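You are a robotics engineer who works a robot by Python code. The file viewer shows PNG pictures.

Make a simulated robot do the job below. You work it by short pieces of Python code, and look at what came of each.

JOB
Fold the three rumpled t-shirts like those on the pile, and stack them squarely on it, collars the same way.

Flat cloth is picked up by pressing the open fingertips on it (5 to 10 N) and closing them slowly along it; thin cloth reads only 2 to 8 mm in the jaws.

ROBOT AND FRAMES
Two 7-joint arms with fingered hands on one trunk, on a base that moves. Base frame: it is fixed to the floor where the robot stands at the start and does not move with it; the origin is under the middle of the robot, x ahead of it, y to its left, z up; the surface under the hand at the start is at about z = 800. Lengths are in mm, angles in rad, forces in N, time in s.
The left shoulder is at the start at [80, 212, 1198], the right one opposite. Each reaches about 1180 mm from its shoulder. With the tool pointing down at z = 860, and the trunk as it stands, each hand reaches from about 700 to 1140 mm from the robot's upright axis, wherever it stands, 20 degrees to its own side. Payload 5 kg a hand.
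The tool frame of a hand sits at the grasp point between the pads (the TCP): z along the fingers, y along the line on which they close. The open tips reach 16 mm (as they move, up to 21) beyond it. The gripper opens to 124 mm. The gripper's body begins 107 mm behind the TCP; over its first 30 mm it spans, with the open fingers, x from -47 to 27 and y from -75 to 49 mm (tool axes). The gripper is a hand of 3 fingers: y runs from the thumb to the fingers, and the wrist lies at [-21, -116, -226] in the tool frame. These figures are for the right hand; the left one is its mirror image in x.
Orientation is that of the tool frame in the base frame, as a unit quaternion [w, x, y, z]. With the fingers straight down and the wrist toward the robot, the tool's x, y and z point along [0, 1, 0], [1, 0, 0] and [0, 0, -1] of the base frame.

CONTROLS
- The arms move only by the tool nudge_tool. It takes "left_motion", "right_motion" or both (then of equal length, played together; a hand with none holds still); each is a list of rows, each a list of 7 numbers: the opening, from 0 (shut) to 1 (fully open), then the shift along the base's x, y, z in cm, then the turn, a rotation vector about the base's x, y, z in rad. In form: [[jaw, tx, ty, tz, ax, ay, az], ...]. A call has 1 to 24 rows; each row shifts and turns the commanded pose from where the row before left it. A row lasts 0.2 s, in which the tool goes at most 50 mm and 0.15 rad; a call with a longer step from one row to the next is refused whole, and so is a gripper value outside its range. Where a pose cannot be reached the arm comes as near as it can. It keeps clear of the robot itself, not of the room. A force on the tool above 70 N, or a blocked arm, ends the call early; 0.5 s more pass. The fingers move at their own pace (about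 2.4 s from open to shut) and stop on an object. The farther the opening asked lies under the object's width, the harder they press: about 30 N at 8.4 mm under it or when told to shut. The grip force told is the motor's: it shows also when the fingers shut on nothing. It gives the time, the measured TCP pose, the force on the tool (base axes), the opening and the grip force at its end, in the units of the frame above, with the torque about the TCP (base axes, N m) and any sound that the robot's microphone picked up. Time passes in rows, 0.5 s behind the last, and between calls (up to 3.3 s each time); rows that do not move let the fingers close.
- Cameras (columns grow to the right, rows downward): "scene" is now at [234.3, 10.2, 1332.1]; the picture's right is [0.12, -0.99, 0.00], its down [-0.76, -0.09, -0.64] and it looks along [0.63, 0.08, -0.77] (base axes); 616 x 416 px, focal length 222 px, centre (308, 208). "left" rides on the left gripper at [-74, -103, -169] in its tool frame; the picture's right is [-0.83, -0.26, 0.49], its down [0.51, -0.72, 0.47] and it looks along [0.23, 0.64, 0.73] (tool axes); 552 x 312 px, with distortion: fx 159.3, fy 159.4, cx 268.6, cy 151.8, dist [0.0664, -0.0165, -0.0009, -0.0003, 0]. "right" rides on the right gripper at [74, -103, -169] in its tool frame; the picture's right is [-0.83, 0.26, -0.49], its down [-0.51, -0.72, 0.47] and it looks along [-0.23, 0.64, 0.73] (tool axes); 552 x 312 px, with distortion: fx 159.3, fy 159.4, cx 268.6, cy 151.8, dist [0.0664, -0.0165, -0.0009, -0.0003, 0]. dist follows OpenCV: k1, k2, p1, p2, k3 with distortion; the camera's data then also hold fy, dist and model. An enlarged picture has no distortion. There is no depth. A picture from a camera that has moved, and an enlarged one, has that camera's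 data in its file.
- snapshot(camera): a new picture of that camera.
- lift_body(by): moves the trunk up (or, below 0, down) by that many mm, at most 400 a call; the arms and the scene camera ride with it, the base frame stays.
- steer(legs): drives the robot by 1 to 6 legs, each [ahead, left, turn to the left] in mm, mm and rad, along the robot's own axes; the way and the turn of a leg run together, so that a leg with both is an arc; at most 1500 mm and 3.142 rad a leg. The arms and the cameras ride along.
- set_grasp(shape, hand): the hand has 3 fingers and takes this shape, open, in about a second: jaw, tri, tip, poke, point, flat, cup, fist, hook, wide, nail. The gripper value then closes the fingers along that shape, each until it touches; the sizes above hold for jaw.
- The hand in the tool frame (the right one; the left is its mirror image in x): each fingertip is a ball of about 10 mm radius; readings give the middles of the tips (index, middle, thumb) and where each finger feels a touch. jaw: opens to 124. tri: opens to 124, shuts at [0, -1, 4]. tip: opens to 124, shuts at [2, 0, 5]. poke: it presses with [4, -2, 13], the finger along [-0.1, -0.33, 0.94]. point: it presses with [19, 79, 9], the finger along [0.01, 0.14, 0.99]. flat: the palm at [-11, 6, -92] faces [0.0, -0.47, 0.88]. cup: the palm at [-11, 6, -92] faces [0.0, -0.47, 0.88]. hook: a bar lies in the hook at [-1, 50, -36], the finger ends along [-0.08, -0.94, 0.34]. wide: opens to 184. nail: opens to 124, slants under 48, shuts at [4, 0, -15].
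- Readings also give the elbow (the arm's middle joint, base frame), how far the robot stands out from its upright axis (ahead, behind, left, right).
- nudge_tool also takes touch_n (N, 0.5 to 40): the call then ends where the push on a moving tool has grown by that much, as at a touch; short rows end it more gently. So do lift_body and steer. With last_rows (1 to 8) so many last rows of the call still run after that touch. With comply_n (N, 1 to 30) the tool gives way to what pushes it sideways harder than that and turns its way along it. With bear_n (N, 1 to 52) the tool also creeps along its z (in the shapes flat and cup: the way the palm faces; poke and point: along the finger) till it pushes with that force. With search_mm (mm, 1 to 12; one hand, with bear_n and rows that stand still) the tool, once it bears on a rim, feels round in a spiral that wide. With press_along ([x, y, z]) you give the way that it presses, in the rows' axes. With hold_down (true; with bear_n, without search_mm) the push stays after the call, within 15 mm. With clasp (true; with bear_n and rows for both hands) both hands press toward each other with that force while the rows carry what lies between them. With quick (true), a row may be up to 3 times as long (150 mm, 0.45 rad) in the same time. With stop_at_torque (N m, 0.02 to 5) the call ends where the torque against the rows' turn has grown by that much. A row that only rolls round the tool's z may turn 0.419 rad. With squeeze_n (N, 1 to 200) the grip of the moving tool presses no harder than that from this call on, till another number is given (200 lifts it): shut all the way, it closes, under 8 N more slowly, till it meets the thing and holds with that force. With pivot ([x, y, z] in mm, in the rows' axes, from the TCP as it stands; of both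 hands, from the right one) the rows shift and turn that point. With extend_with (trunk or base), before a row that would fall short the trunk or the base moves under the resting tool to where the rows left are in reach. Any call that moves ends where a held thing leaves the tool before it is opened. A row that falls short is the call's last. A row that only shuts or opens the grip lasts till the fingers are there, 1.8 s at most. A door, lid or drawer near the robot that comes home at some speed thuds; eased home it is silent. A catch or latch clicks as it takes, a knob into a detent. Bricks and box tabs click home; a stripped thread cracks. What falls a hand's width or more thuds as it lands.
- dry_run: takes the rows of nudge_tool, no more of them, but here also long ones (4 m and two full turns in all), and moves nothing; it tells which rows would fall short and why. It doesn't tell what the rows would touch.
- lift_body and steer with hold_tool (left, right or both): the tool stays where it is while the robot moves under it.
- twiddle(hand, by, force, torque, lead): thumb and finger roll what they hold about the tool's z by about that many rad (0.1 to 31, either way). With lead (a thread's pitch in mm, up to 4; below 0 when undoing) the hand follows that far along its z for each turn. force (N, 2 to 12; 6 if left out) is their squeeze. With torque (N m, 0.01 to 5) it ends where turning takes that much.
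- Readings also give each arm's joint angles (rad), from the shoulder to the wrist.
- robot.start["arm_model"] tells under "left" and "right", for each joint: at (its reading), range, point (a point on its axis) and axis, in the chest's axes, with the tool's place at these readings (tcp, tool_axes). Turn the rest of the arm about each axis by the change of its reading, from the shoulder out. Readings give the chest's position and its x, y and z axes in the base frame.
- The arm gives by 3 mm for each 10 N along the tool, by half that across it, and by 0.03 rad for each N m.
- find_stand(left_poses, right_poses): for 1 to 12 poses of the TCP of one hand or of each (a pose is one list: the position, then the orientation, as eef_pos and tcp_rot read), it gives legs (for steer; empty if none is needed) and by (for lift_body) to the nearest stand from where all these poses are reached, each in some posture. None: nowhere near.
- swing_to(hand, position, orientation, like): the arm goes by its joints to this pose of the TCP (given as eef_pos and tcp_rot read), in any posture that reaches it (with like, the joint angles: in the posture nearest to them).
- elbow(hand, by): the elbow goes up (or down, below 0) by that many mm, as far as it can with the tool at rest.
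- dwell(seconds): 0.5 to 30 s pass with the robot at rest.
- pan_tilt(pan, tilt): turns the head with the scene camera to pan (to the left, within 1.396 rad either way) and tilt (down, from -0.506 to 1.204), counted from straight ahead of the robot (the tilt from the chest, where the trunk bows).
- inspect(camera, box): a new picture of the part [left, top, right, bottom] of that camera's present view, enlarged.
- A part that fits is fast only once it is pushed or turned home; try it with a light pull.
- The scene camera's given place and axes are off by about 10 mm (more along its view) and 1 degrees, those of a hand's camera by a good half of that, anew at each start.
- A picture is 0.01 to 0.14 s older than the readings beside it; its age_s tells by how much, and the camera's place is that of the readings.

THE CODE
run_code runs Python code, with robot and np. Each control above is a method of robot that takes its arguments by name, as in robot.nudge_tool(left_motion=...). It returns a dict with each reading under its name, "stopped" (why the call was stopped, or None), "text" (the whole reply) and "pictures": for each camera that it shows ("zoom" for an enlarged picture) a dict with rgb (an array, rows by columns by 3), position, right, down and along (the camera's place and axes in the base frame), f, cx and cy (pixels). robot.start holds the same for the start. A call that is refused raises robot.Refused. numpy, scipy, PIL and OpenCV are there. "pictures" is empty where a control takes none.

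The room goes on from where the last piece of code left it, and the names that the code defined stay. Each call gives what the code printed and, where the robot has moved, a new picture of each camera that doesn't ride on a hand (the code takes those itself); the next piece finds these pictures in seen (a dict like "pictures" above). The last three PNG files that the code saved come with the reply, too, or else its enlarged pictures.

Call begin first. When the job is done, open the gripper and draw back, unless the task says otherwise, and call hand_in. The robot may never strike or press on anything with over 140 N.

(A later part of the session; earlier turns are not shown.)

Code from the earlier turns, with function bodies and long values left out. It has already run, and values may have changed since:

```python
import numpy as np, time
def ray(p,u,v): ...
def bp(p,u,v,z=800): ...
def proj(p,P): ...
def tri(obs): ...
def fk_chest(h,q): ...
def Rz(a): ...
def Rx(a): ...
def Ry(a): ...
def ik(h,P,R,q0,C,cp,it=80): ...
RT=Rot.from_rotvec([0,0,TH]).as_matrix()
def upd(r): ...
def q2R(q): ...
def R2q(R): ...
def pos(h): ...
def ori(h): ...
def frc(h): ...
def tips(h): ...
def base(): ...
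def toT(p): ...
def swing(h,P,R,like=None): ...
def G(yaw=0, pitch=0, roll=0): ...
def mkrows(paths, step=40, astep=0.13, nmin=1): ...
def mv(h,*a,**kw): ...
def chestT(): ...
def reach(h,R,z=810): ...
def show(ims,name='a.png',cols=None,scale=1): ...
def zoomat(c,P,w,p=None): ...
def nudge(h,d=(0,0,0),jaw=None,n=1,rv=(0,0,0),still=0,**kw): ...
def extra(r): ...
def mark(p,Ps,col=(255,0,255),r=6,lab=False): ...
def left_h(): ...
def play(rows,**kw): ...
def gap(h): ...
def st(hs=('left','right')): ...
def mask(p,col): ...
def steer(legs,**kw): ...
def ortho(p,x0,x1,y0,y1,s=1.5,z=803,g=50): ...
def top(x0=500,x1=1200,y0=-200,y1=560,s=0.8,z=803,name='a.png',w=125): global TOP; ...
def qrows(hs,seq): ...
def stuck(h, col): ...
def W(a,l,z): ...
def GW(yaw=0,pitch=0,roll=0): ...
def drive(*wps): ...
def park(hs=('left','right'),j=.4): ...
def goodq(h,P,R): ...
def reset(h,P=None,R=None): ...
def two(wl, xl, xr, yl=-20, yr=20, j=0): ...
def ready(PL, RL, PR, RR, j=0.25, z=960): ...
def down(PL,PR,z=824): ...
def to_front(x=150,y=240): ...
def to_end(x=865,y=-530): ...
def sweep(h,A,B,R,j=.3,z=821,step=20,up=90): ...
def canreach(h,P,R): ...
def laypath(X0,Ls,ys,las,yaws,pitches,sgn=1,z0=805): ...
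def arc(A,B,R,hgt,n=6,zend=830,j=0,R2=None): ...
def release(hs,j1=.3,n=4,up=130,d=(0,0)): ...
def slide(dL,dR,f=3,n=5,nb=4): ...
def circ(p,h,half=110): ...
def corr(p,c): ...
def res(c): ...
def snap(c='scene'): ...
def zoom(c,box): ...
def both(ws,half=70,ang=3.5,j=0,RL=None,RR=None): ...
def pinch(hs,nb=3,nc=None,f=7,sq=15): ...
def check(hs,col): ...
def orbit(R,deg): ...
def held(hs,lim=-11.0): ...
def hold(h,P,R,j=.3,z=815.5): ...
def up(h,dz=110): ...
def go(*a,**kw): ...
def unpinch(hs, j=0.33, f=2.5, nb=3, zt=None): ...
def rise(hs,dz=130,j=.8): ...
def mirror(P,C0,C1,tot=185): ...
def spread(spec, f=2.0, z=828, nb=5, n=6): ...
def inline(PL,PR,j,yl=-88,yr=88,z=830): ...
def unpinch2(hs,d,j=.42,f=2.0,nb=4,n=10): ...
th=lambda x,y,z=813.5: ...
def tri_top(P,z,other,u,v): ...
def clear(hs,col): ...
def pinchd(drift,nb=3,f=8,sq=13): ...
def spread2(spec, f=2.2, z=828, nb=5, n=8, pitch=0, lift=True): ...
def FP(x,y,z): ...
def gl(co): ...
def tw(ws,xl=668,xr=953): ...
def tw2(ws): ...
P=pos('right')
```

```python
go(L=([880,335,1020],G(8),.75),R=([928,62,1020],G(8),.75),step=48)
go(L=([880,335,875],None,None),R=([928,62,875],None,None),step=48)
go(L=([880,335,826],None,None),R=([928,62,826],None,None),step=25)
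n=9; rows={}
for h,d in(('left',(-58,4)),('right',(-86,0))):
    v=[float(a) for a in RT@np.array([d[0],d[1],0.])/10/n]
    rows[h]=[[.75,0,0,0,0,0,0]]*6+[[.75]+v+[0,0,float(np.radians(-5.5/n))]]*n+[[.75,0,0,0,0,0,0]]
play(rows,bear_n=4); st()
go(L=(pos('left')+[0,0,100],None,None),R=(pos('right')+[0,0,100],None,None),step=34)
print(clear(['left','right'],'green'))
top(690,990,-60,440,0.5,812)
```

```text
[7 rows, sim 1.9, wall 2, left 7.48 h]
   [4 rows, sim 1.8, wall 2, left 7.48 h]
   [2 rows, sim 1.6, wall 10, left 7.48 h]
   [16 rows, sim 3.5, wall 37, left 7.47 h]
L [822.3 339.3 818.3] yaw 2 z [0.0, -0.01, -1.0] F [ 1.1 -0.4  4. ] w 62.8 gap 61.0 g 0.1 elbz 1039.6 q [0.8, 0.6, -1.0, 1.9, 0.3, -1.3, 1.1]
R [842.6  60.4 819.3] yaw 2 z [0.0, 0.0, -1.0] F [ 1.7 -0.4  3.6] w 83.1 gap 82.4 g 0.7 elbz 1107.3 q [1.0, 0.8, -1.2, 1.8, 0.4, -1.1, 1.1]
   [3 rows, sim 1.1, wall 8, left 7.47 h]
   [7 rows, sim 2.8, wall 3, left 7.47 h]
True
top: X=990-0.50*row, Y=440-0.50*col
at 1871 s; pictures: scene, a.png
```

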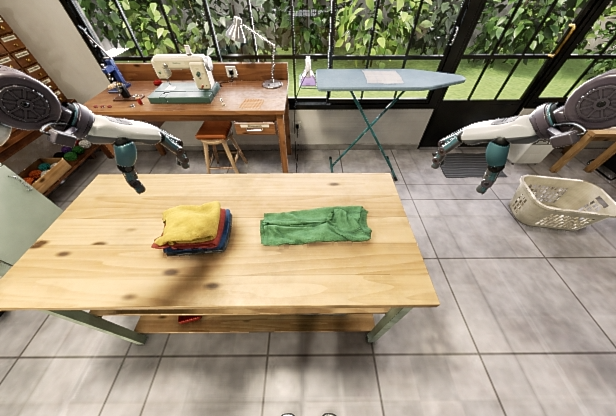

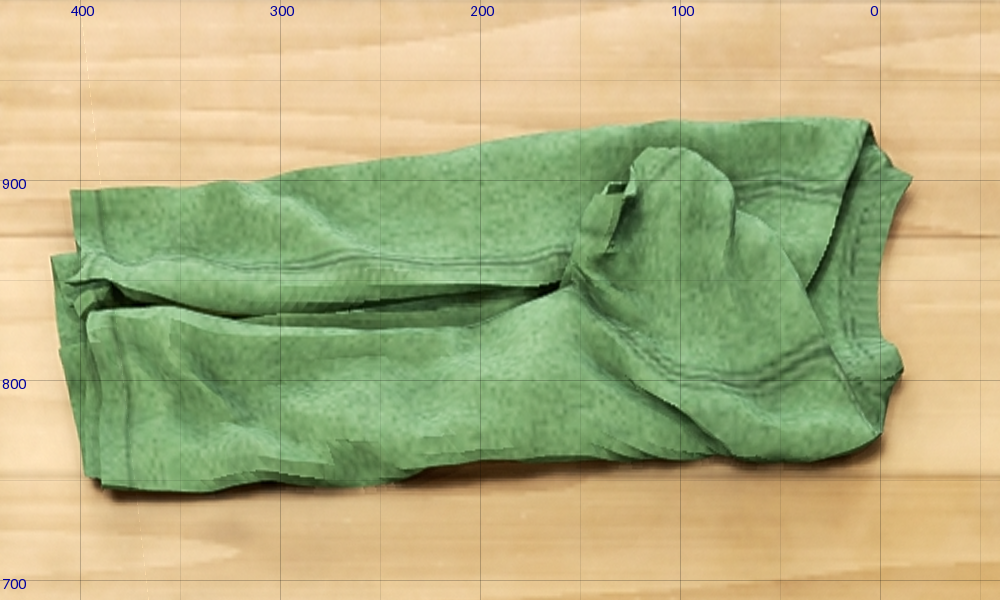

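```python
mv('left',([815,380,1020],G(3),.6),step=48)
spread2({'left':((768,355),(755,354),(866,362),(878,363))},f=4.5,z=826,pitch=0,nb=6,n=6)
print(clear(['left'],'green'))
drive((190,520,0))
top(690,990,200,480,0.4,812)
top(660,960,480,800,0.4,897,name='b.png')
```

```text
[6 rows, sim 2.5, wall 2, left 7.46 h]
   [4 rows, sim 1.9, wall 2, left 7.46 h]
   [2 rows, sim 0.8, wall 2, left 7.46 h]
   [13 rows, sim 3.3, wall 26, left 7.45 h]
L [817.3 357.4 818.9] yaw 4 z [0.0, -0.0, -1.0] F [ 0.6 -0.4  5.8] w 101.9 gap 85.1 g 9.2 elbz 1048.9 q [0.8, 0.7, -1.0, 1.9, 0.3, -1.3, 1.1]
   [3 rows, sim 1.0, wall 8, left 7.45 h]
   > stopped in row 3 (left hand): the held thing left the tool; the commanded pose is now the measured one
!! off left [  0.8  -0.5 -58.4]
   [2 rows, sim 0.8, wall 1, left 7.45 h]
   [7 rows, sim 1.8, wall 2, left 7.45 h]
True
   [steer sim 3.5 wall 3] [189.8 524.9   0.2]
top: X=990-0.40*row, Y=480-0.40*col
top: X=960-0.40*row, Y=800-0.40*col
at 1886 s; pictures: scene, a.png, b.png
```

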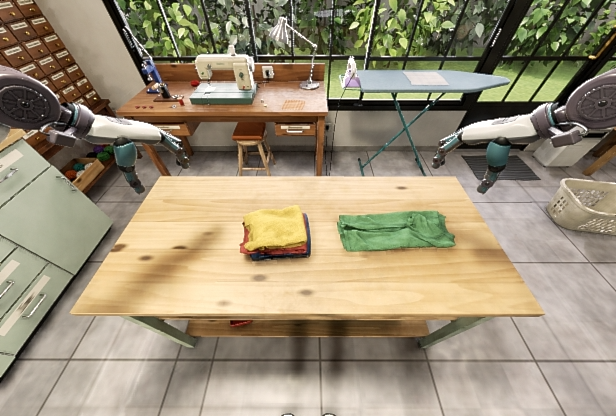

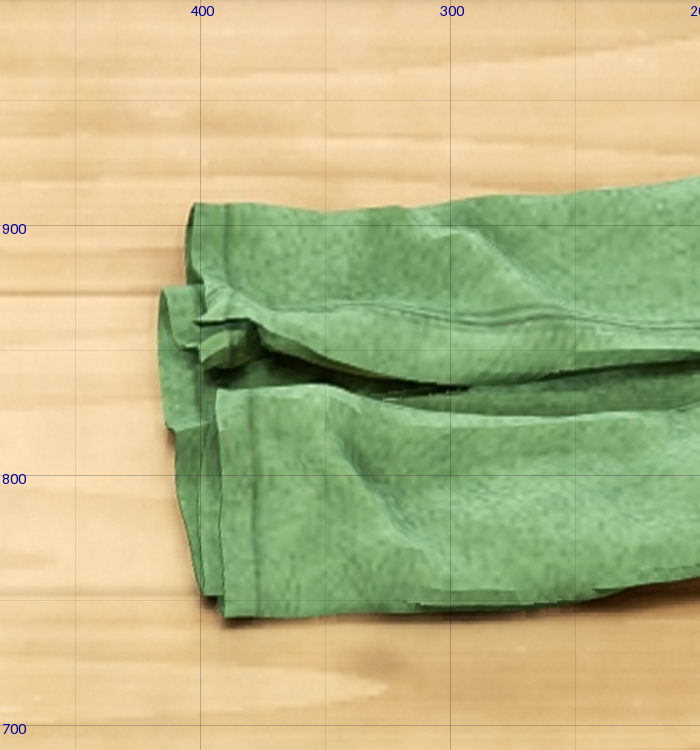

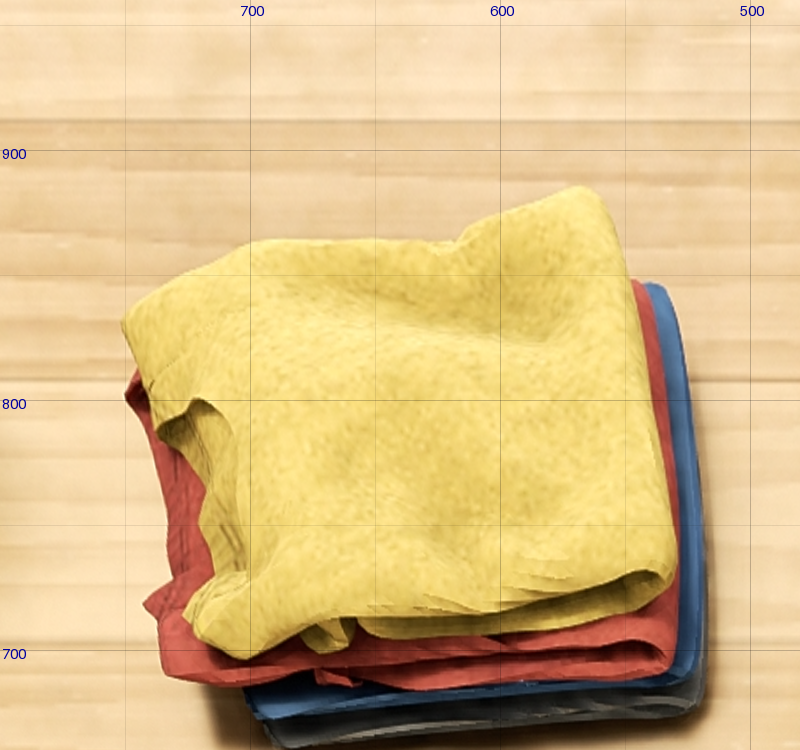

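```python
inline((877,367),(767,356),.33,yl=-86,yr=91,z=829)
st()
pinch(['left','right'],nb=5,f=9,sq=16)
go(L=(pos('left')+[0,8,45],None,0),R=(pos('right')+[0,8,45],None,0),step=15); st(); print(held(['left','right']))
show([zoomat('scene',[823,370,830],110),zoomat('left',pos('left'),260),zoomat('right',pos('right'),260)],cols=2,scale=1.2)
```

```text
[10 rows, sim 3.2, wall 4, left 7.44 h]
   [1 rows, sim 0.8, wall 1, left 7.44 h]
   [5 rows, sim 2.2, wall 3, left 7.44 h]
   [2 rows, sim 0.9, wall 4, left 7.44 h]
L [876.8 368.4 830.7] yaw -86 z [-0.0, 0.0, -1.0] F [-0.   0.9 -0.8] w 39.5 gap 40.1 g 0.2 elbz 1079.6 q [1.1, 0.2, -1.2, 1.3, 1.3, -1.1, -0.7]
R [766.  356.5 830. ] yaw 91 z [0.0, -0.0, -1.0] F [ 0.1  0.2 -0.6] w 40.7 gap 41.1 g 0.2 elbz 1137.0 q [1.0, 0.9, -1.1, 1.7, 1.6, -1.0, -1.0]
   [16 rows, sim 3.6, wall 39, left 7.43 h]
L [877.  366.  819.2] yaw -86 z [0.0, -0.0, -1.0] F [-0.2  0.   8.4] w 0.0 gap -2.9 g 15.8 elbz 1071.8 q [1.1, 0.2, -1.2, 1.2, 1.3, -1.0, -0.7]
R [766.  354.9 819.6] yaw 91 z [0.0, -0.0, -1.0] F [ 1.3 -1.2  8.1] w 0.2 gap 0.5 g 16.1 elbz 1133.0 q [1.0, 0.9, -1.1, 1.7, 1.6, -1.0, -1.0]
   [4 rows, sim 1.8, wall 21, left 7.42 h]
!! off left [ 0.3  2.3 -6.1]
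L [877.2 376.3 858.1] yaw -86 z [-0.0, 0.0, -1.0] F [ 0.4 -0.3  0.7] w 0.0 gap -4.7 g 16.3 elbz 1083.3 q [1.1, 0.2, -1.1, 1.3, 1.3, -1.1, -0.7]
R [764.3 363.8 859.2] yaw 91 z [0.0, -0.0, -1.0] F [0.2 0.4 0.6] w 0.2 gap -1.1 g 16.2 elbz 1145.5 q [1.0, 0.9, -1.1, 1.8, 1.6, -1.1, -1.0]
True
at 1899 s; pictures: scene, a.png
```

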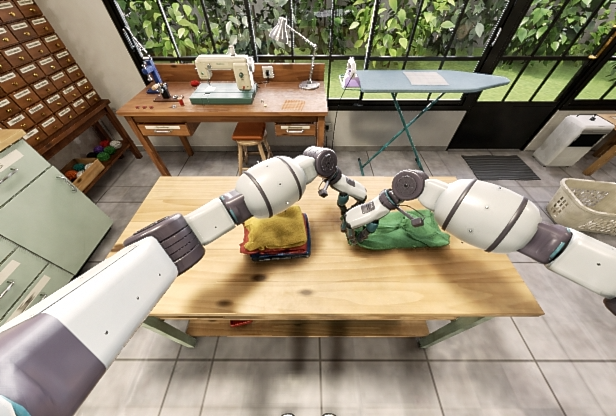

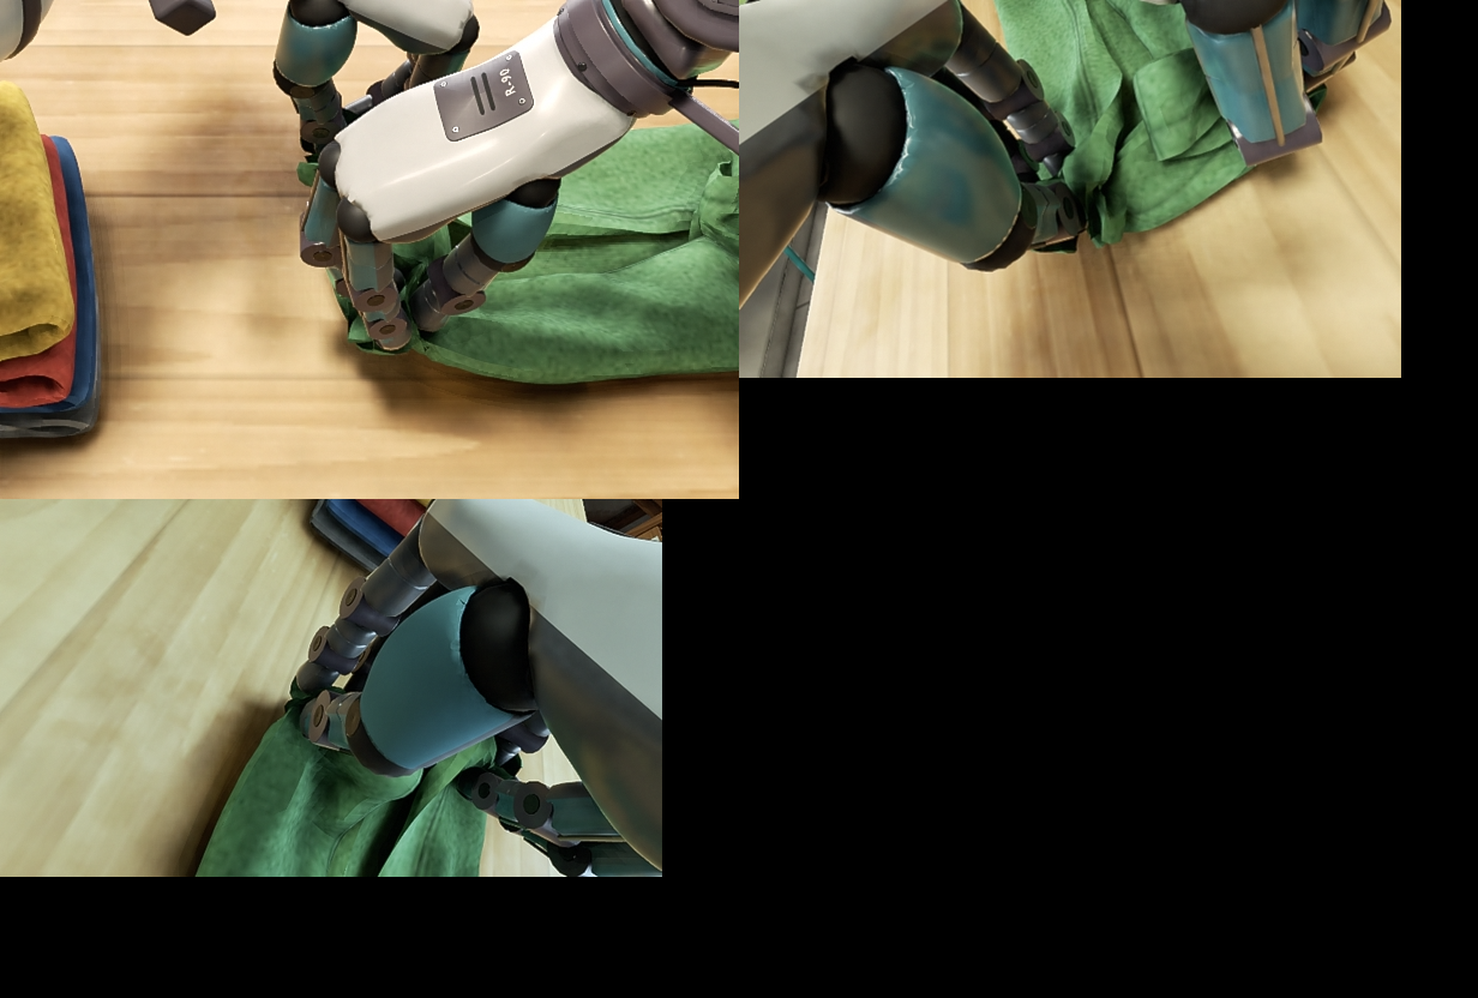

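```python
go(step=30,**both([(821,400,905),(817,470,990),(810,545,1045)],half=60,ang=5))
st(); print(held(['left','right']))
p1=zoomat('scene',[810,480,880],200); p2=zoomat('left',pos('left'),300)
go(step=22,**both([(803,600,1015),(797,638,968),(794,656,938)],half=60,ang=4.5))
st(); print(held(['left','right']))
show([p1,p2,zoomat('scene',[810,560,880],170),zoomat('left',pos('left'),300),zoomat('right',pos('right'),300)],cols=2)
```

```text
[10 rows, sim 3.2, wall 36, left 7.40 h]
L [ 869.1  548.9 1046.3] yaw -86 z [-0.0, 0.0, -1.0] F [-0.5 -1.2  0.1] w 0.0 gap -4.7 g 16.0 elbz 1160.6 q [1.2, 0.6, -1.0, 1.6, 1.5, -1.3, -0.6]
R [ 750.1  540.5 1045.5] yaw 91 z [0.0, -0.0, -1.0] F [ 0.3  1.4 -0.4] w 0.2 gap -1.1 g 16.3 elbz 1179.0 q [1.3, 0.7, -1.1, 1.9, 1.5, -1.2, -0.4]
True
   [8 rows, sim 2.3, wall 57, left 7.39 h]
L [853.6 660.8 938.2] yaw -86 z [-0.0, 0.0, -1.0] F [-0.2  0.1 -0.1] w 0.0 gap -4.7 g 15.9 elbz 1128.4 q [1.1, 0.7, -0.9, 1.6, 1.5, -1.2, -0.9]
R [734.  650.1 937.6] yaw 91 z [0.0, -0.0, -1.0] F [-0.4  0.5 -1.3] w 0.2 gap -1.1 g 16.1 elbz 1116.3 q [1.2, 0.5, -1.3, 1.8, 1.3, -1.1, -0.4]
True
at 1904 s; pictures: scene, a.png
```

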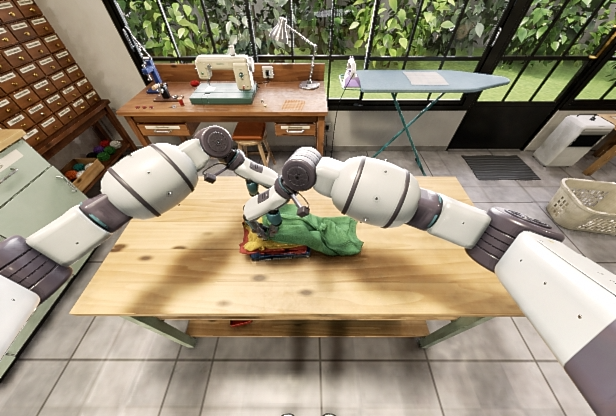

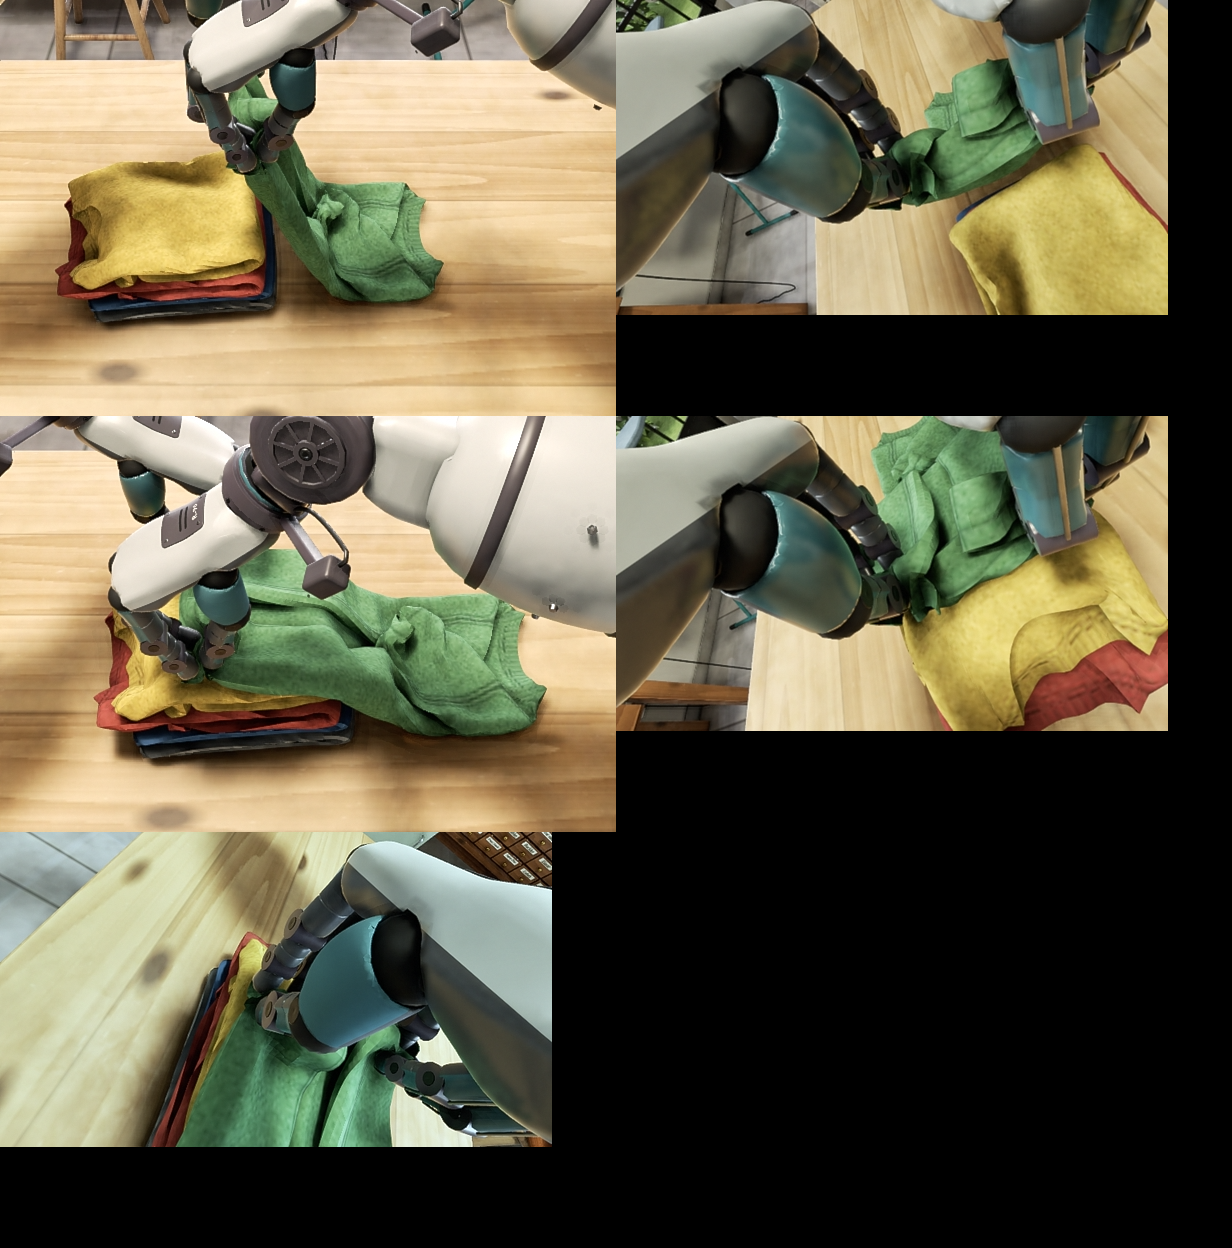

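```python
go(step=10,**both([(794,659,928)],half=60,ang=4.5))
kw={}
for h,k in(('left','L'),('right','R')):
    P=pos(h); kw[k]=[(P+[0,5,-2],None,.09),(P+[0,11,-4],None,.18),(P+[-1,17,-6],None,.27),(P+[-1,23,-7],None,.36),(P+[-2,29,-7],None,.45),(P+[-2,30,-5],None,.47),(P+[-2,30,15],None,.47),(P+[-2,30,45],None,.5),(P+[0,30,90],None,.6)]
go(step=48,**kw); st(); print(check(['left','right'],'green'))
go(step=48,L=[([800,900,1100],G(-40),.8)],R=[([720,230,1100],G(30),.8)])
top(660,960,480,800,0.4,910,name='b.png')
top(690,990,300,580,0.4,810)
```

```text
[2 rows, sim 1.6, wall 34, left 7.36 h]
   [9 rows, sim 3.0, wall 52, left 7.35 h]
L [ 854.5  694.  1016.9] yaw -86 z [-0.0, 0.0, -1.0] F [-0.4 -0.5  0. ] w 71.4 gap 74.9 g 0.1 elbz 1167.7 q [1.1, 0.8, -0.9, 1.7, 1.6, -1.3, -0.8]
R [ 735.8  685.1 1017.3] yaw 91 z [0.0, -0.0, -1.0] F [-0.1  1.   0.2] w 74.3 gap 74.9 g 0.0 elbz 1149.3 q [1.3, 0.4, -1.2, 1.8, 1.3, -1.2, -0.3]
True
   [10 rows, sim 3.2, wall 3, left 7.35 h]
top: X=960-0.40*row, Y=800-0.40*col
top: X=990-0.40*row, Y=580-0.40*col
at 1912 s; pictures: scene, b.png, a.png
```

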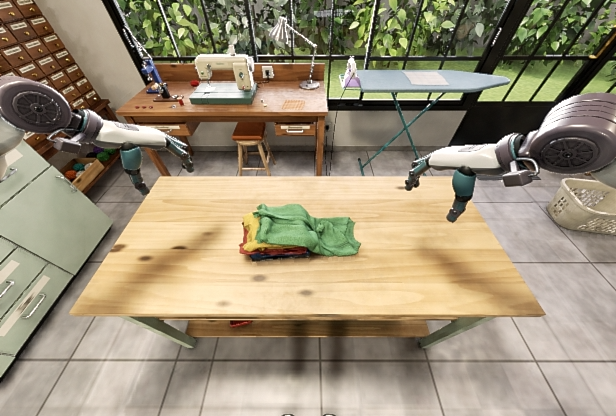

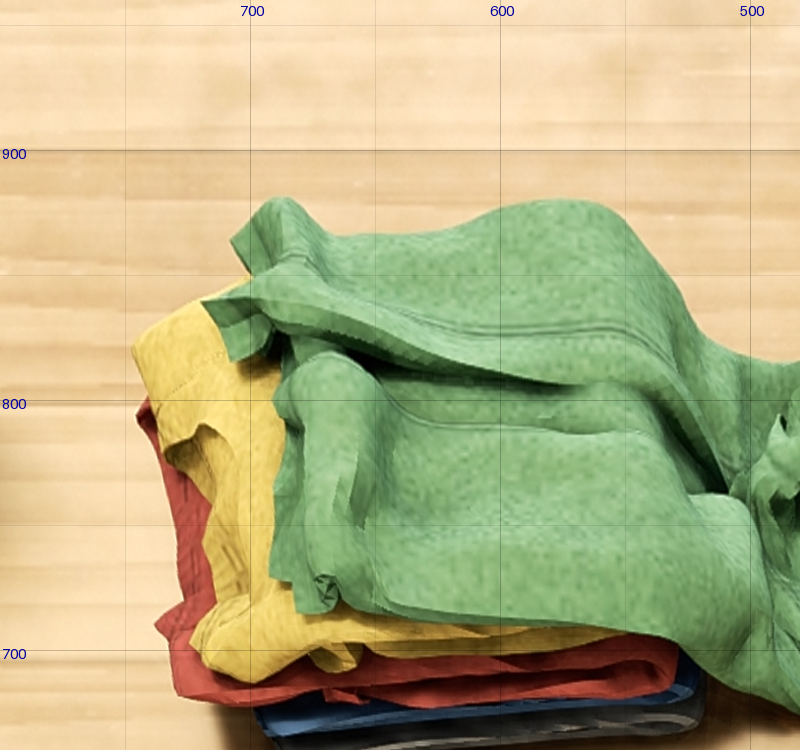

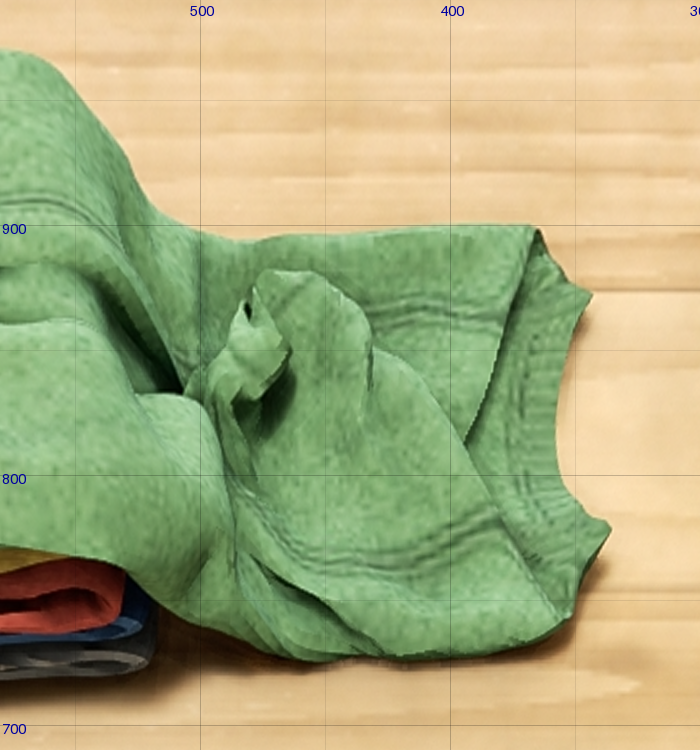

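```python
drive((190,565,0))
PL=(873,393); PR=(765,382); j=.31
RL=G(-86,-2); RR=G(92,4)
go(L=([PL[0],PL[1]+100,1070],G(-86),j),R=([PR[0],PR[1]-100,1070],G(88),j),step=48)
ready((PL[0],PL[1]+80),G(-86),(PR[0],PR[1]-80),G(88),j=j)
go(L=([PL[0],PL[1],1000],RL,j),R=([PR[0],PR[1],1000],RR,j),step=40); st()
go(L=([PL[0],PL[1],885],RL,j),R=([PR[0],PR[1],885],RR,j),step=40)
go(L=([PL[0],PL[1],832],None,j),R=([PR[0],PR[1],832],None,j),step=28); st()
show([zoomat('scene',[820,420,830],120),zoomat('left',pos('left'),260),zoomat('right',pos('right'),260)],cols=2,scale=1.2)
```

```text
[steer sim 1.6 wall 2] [189.  565.4   0.2]
   [10 rows, sim 3.3, wall 4, left 7.33 h]
   [1 rows, sim 1.4, wall 2, left 7.33 h]
   [3 rows, sim 1.2, wall 1, left 7.33 h]
L [ 872.   391.9 1000.3] yaw -86 z [-0.0, 0.04, -1.0] F [ 0.6 -0.7  0.3] w 38.3 gap 38.5 g 0.1 elbz 1146.5 q [1.3, 0.2, -1.1, 1.4, 1.3, -1.3, -0.5]
R [ 764.   383.1 1002.5] yaw 92 z [0.0, 0.06, -1.0] F [-0.1 -0.3 -0.4] w 38.0 gap 39.2 g 0.1 elbz 1185.3 q [1.1, 1.0, -1.0, 1.9, 1.8, -1.2, -0.9]
   [3 rows, sim 1.2, wall 1, left 7.33 h]
   [2 rows, sim 1.0, wall 5, left 7.33 h]
L [874.3 391.7 832.5] yaw -86 z [-0.0, 0.04, -1.0] F [ 0.8 -0.4 -0.4] w 38.3 gap 38.5 g 0.0 elbz 1082.5 q [1.1, 0.2, -1.2, 1.3, 1.3, -1.1, -0.7]
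R [766.1 382.  832.2] yaw 92 z [-0.0, 0.07, -1.0] F [ 0.1  0.2 -0.3] w 38.0 gap 39.2 g 0.1 elbz 1120.9 q [0.9, 0.9, -1.0, 1.7, 1.7, -1.1, -1.1]
at 1922 s; pictures: scene, a.png
```

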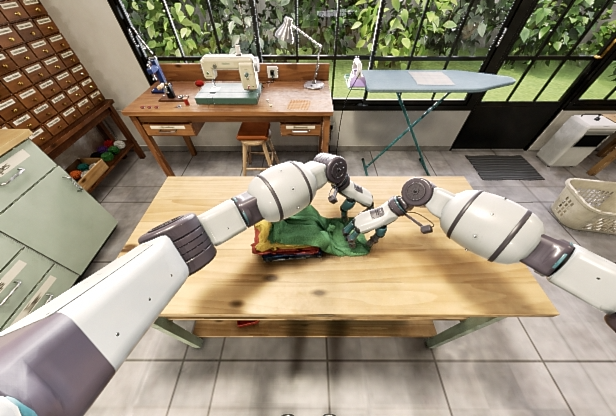

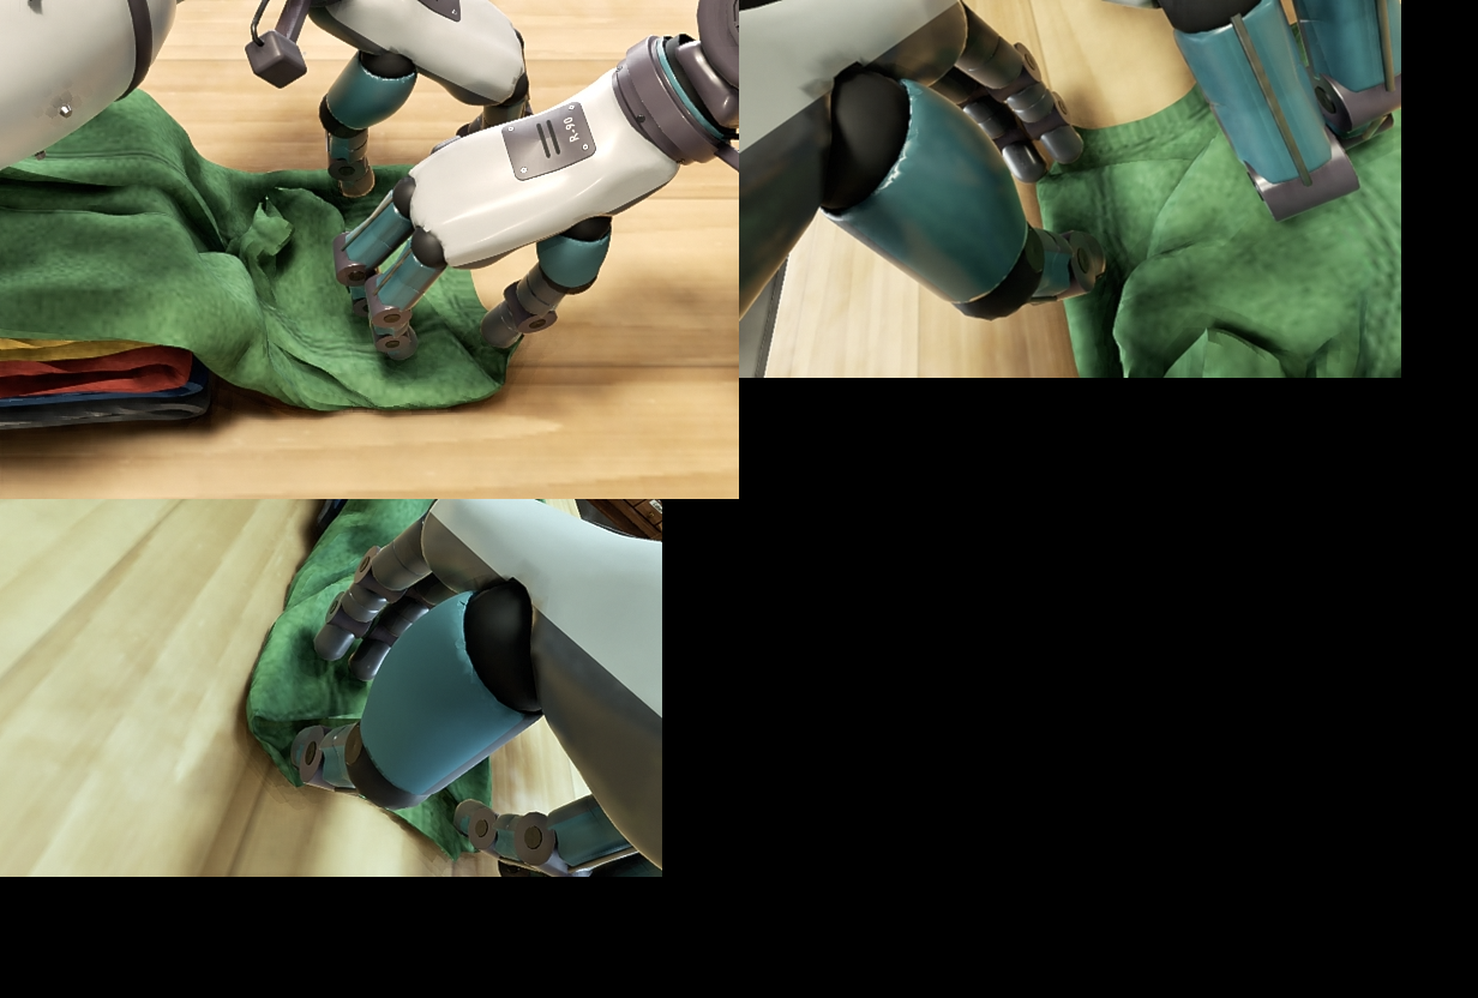

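```python
pinchd({'left':(-1,12),'right':(-1,12)},nb=5,f=9,sq=14)
go(L=(pos('left')+[0,2,48],None,0),R=(pos('right')+[0,2,48],None,0),step=16); st(); print(held(['left','right']))
show([zoomat('scene',[820,430,850],120),zoomat('left',pos('left'),260),zoomat('right',pos('right'),260)],cols=2,scale=1.2)
```

```text
[16 rows, sim 3.5, wall 76, left 7.30 h]
L [872.6 404.  819.3] yaw -86 z [0.0, 0.03, -1.0] F [-1.5  0.1  9.1] w 0.0 gap -2.2 g 13.9 elbz 1076.6 q [1.1, 0.2, -1.2, 1.3, 1.3, -1.1, -0.7]
R [764.5 394.4 820.1] yaw 92 z [0.0, 0.07, -1.0] F [ 0.5 -0.6  8.6] w 0.0 gap -1.1 g 13.5 elbz 1112.3 q [0.9, 0.9, -1.0, 1.7, 1.7, -1.0, -1.1]
   [4 rows, sim 1.8, wall 39, left 7.29 h]
L [872.9 407.1 863.3] yaw -86 z [0.0, 0.03, -1.0] F [-0.6  0.4  0.3] w 0.0 gap -2.2 g 13.7 elbz 1089.6 q [1.2, 0.2, -1.2, 1.3, 1.3, -1.1, -0.6]
R [764.7 398.9 863.7] yaw 92 z [-0.0, 0.07, -1.0] F [0.6 0.2 0.2] w 0.0 gap -1.1 g 14.0 elbz 1128.8 q [0.9, 0.9, -1.0, 1.7, 1.7, -1.1, -1.1]
True
at 1927 s; pictures: scene, a.png
```

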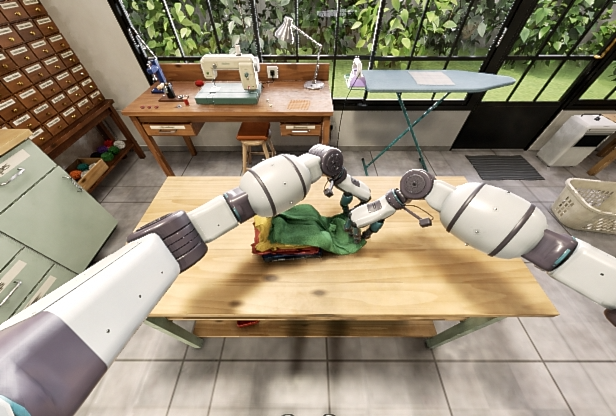

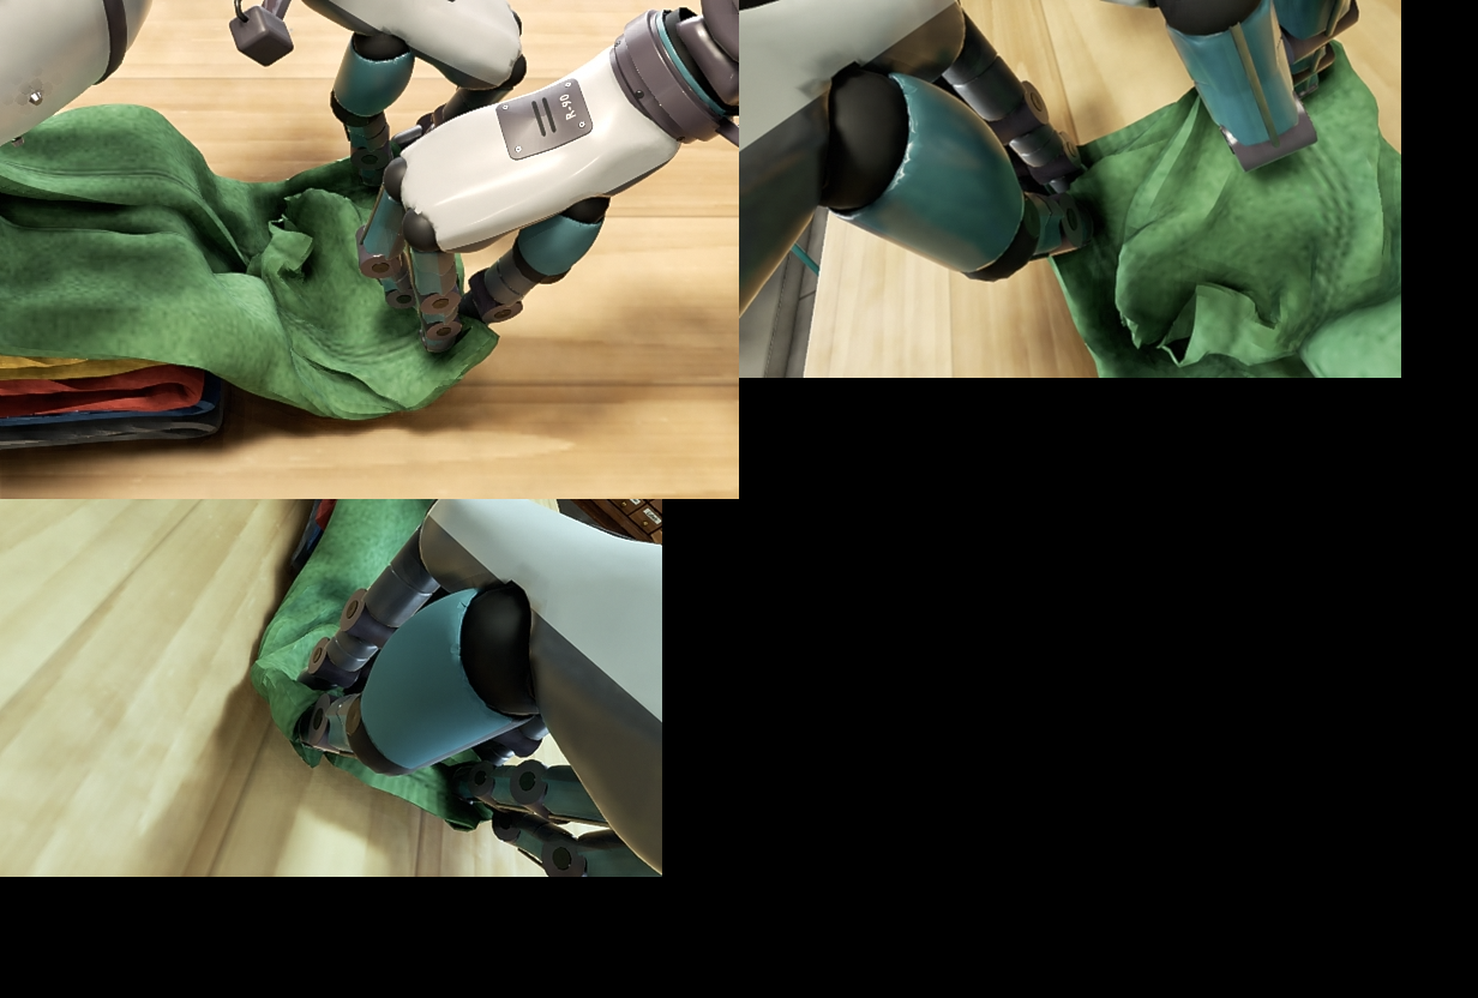

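```python
go(step=28,**both([(817,392,930),(812,425,1005),(806,485,1058),(801,555,1068)],half=54,ang=4.5,RL=G(-87,-2),RR=G(90,4)))
st(); print(held(['left','right']))
p1=zoomat('scene',[800,570,950],170); p2=zoomat('right',[790,560,950],300)
go(step=20,**both([(798,612,1040),(797,645,1000)],half=54,ang=4,RL=G(-88,-2),RR=G(88,4)))
st(); print(held(['left','right']))
show([p1,p2,zoomat('left',pos('left'),300),zoomat('right',pos('right'),300)],'b.png',cols=2)
top(660,960,480,800,0.4,918)
```

```text
[12 rows, sim 3.7, wall 99, left 7.26 h]
L [ 855.5  560.1 1067.8] yaw -87 z [-0.0, 0.03, -1.0] F [ 0.3 -0.4 -0.6] w 0.0 gap -2.2 g 14.3 elbz 1171.8 q [1.3, 0.5, -1.0, 1.7, 1.5, -1.4, -0.5]
R [ 746.2  550.6 1069.8] yaw 90 z [-0.01, 0.07, -1.0] F [ 0.8  0.5 -1.2] w 0.0 gap -1.1 g 14.0 elbz 1173.0 q [1.2, 0.7, -1.0, 2.0, 1.6, -1.2, -0.5]
True
   [7 rows, sim 2.1, wall 41, left 7.24 h]
L [ 849.9  649.1 1000.5] yaw -88 z [-0.0, 0.04, -1.0] F [-0.1 -1.2  0.1] w 0.0 gap -2.2 g 13.9 elbz 1149.3 q [1.2, 0.7, -1.0, 1.7, 1.5, -1.3, -0.7]
R [743.5 639.6 997.9] yaw 88 z [0.0, 0.07, -1.0] F [ 0.9  0.6 -0.1] w 0.0 gap -1.1 g 14.1 elbz 1128.4 q [1.2, 0.6, -1.1, 1.9, 1.4, -1.1, -0.4]
True
top: X=960-0.40*row, Y=800-0.40*col
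at 1933 s; pictures: scene, b.png, a.png
```

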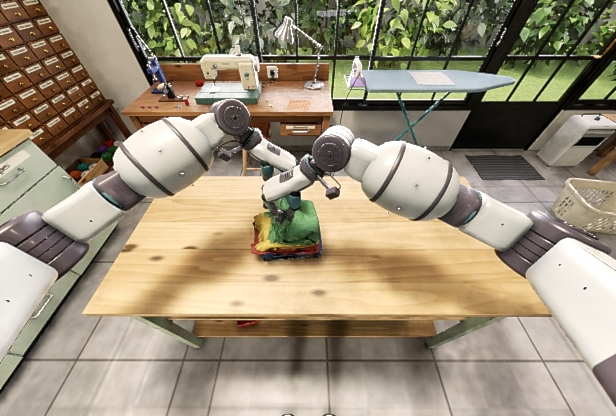

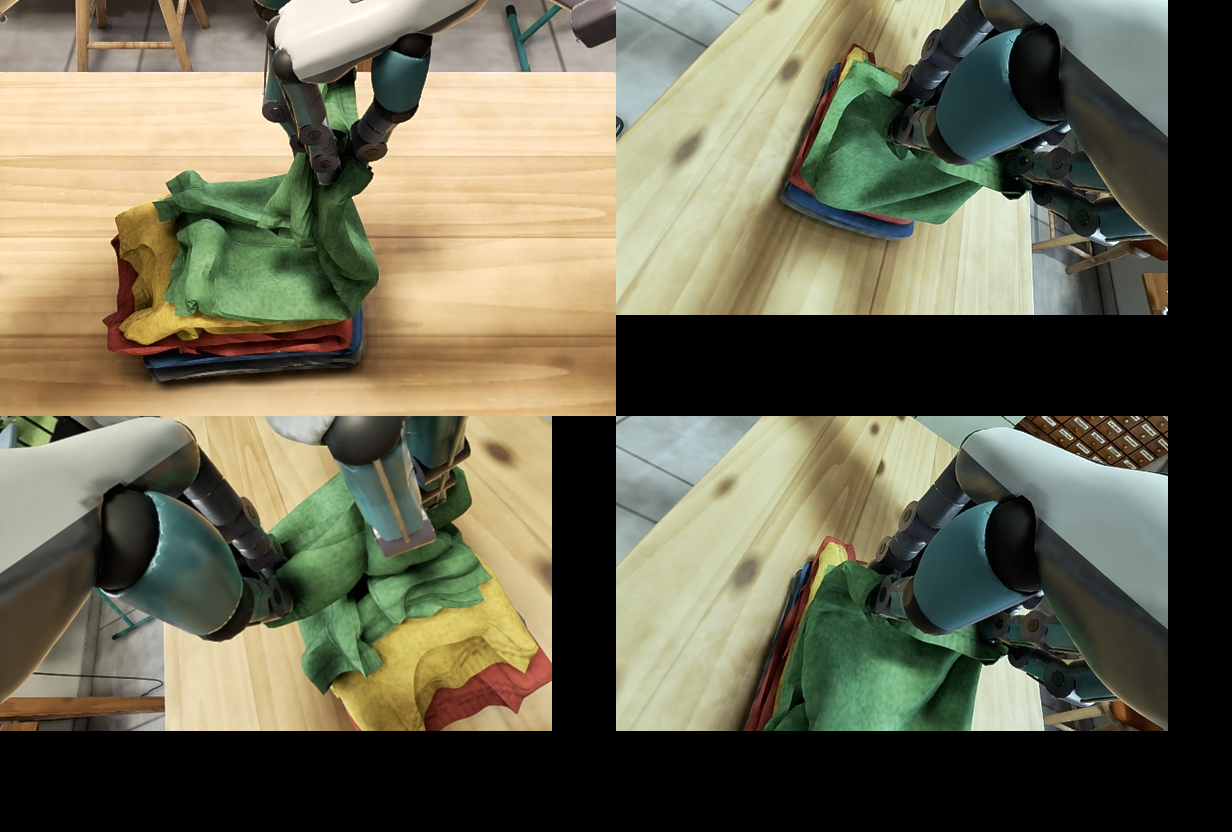

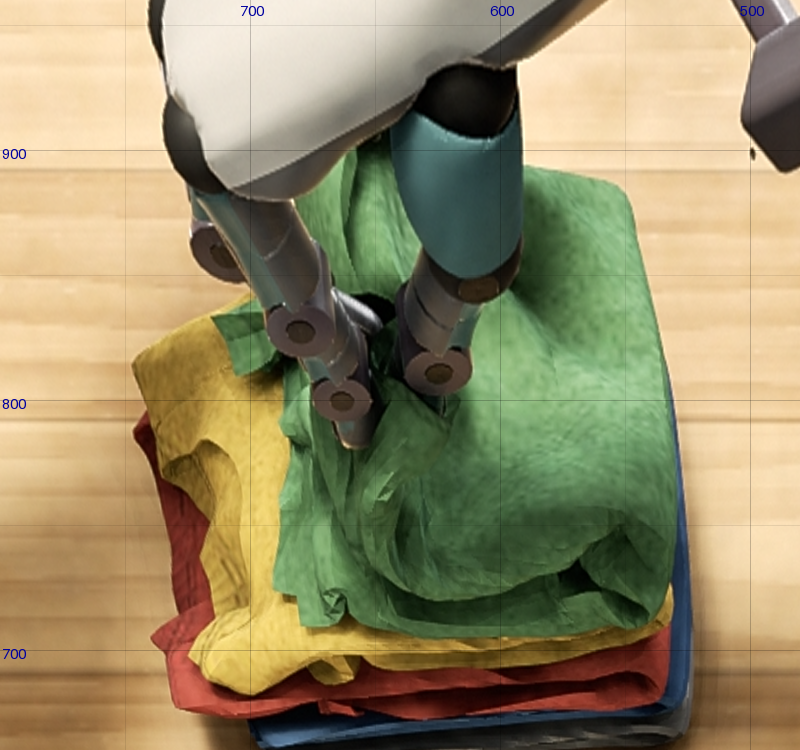

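```python
go(step=14,L=[([850,664,980],None,0),([850,673,958],None,0)],R=[([741,664,980],None,0),([740,676,958],None,0)]); st()
top(660,960,480,800,0.4,918)
show([zoomat('left',pos('left'),300),zoomat('right',pos('right'),300)],'b.png',cols=2)
```

```text
[5 rows, sim 2.2, wall 30, left 7.23 h]
L [850.9 671.3 957.1] yaw -88 z [-0.0, 0.04, -1.0] F [-1.   0.4  0.6] w 0.0 gap -2.2 g 14.1 elbz 1134.3 q [1.1, 0.7, -1.0, 1.6, 1.5, -1.3, -0.8]
R [738.8 676.5 960. ] yaw 88 z [0.0, 0.07, -1.0] F [0.5 0.5 0.7] w 0.0 gap -1.1 g 14.2 elbz 1105.0 q [1.1, 0.5, -1.2, 1.9, 1.3, -1.1, -0.4]
top: X=960-0.40*row, Y=800-0.40*col
at 1936 s; pictures: scene, a.png, b.png
```

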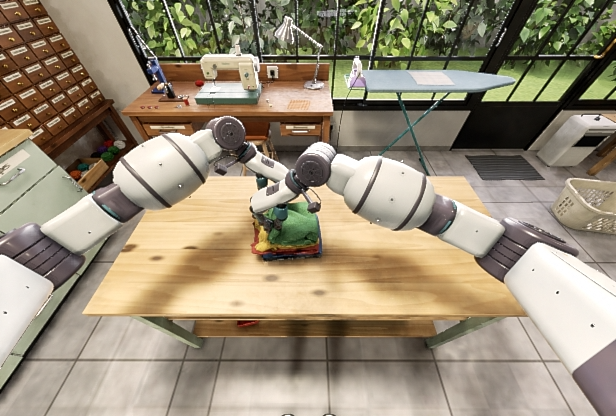

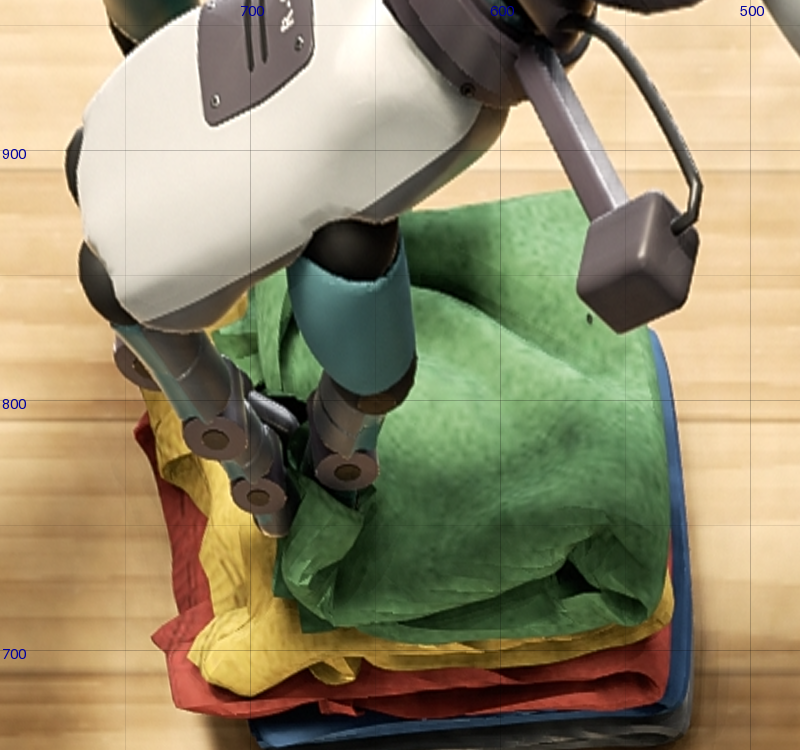

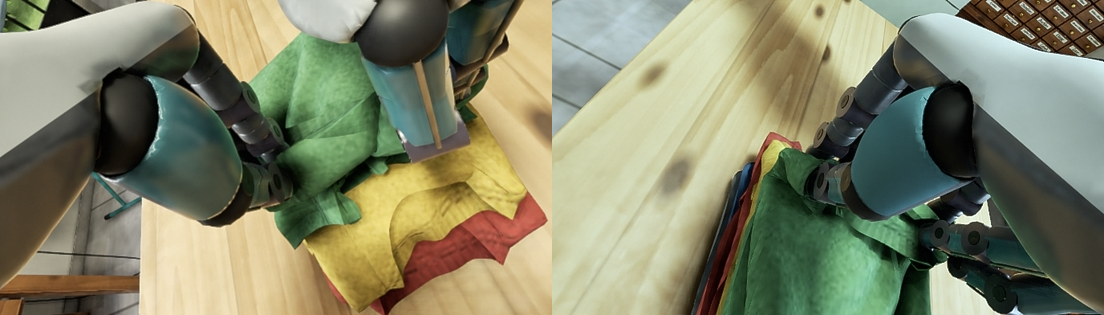

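```python
go(L=[(None,None,.6)]*6,R=[(None,None,.6)]*6); st()
show([zoomat('scene',[800,660,930],130),zoomat('left',pos('left'),300),zoomat('right',pos('right'),300)],cols=2,scale=1.3)
```

```text
[6 rows, sim 2.5, wall 32, left 7.21 h]
L [851.  671.5 957.1] yaw -88 z [-0.0, 0.04, -1.0] F [ 0.6  0.6 -0.1] w 73.7 gap 75.1 g 0.0 elbz 1134.3 q [1.1, 0.7, -1.0, 1.6, 1.5, -1.3, -0.8]
R [738.7 676.5 960.1] yaw 88 z [0.0, 0.07, -1.0] F [ 0.6  0.2 -0.5] w 74.6 gap 74.3 g 0.0 elbz 1105.0 q [1.1, 0.5, -1.2, 1.9, 1.3, -1.1, -0.4]
at 1938 s; pictures: scene, a.png
```

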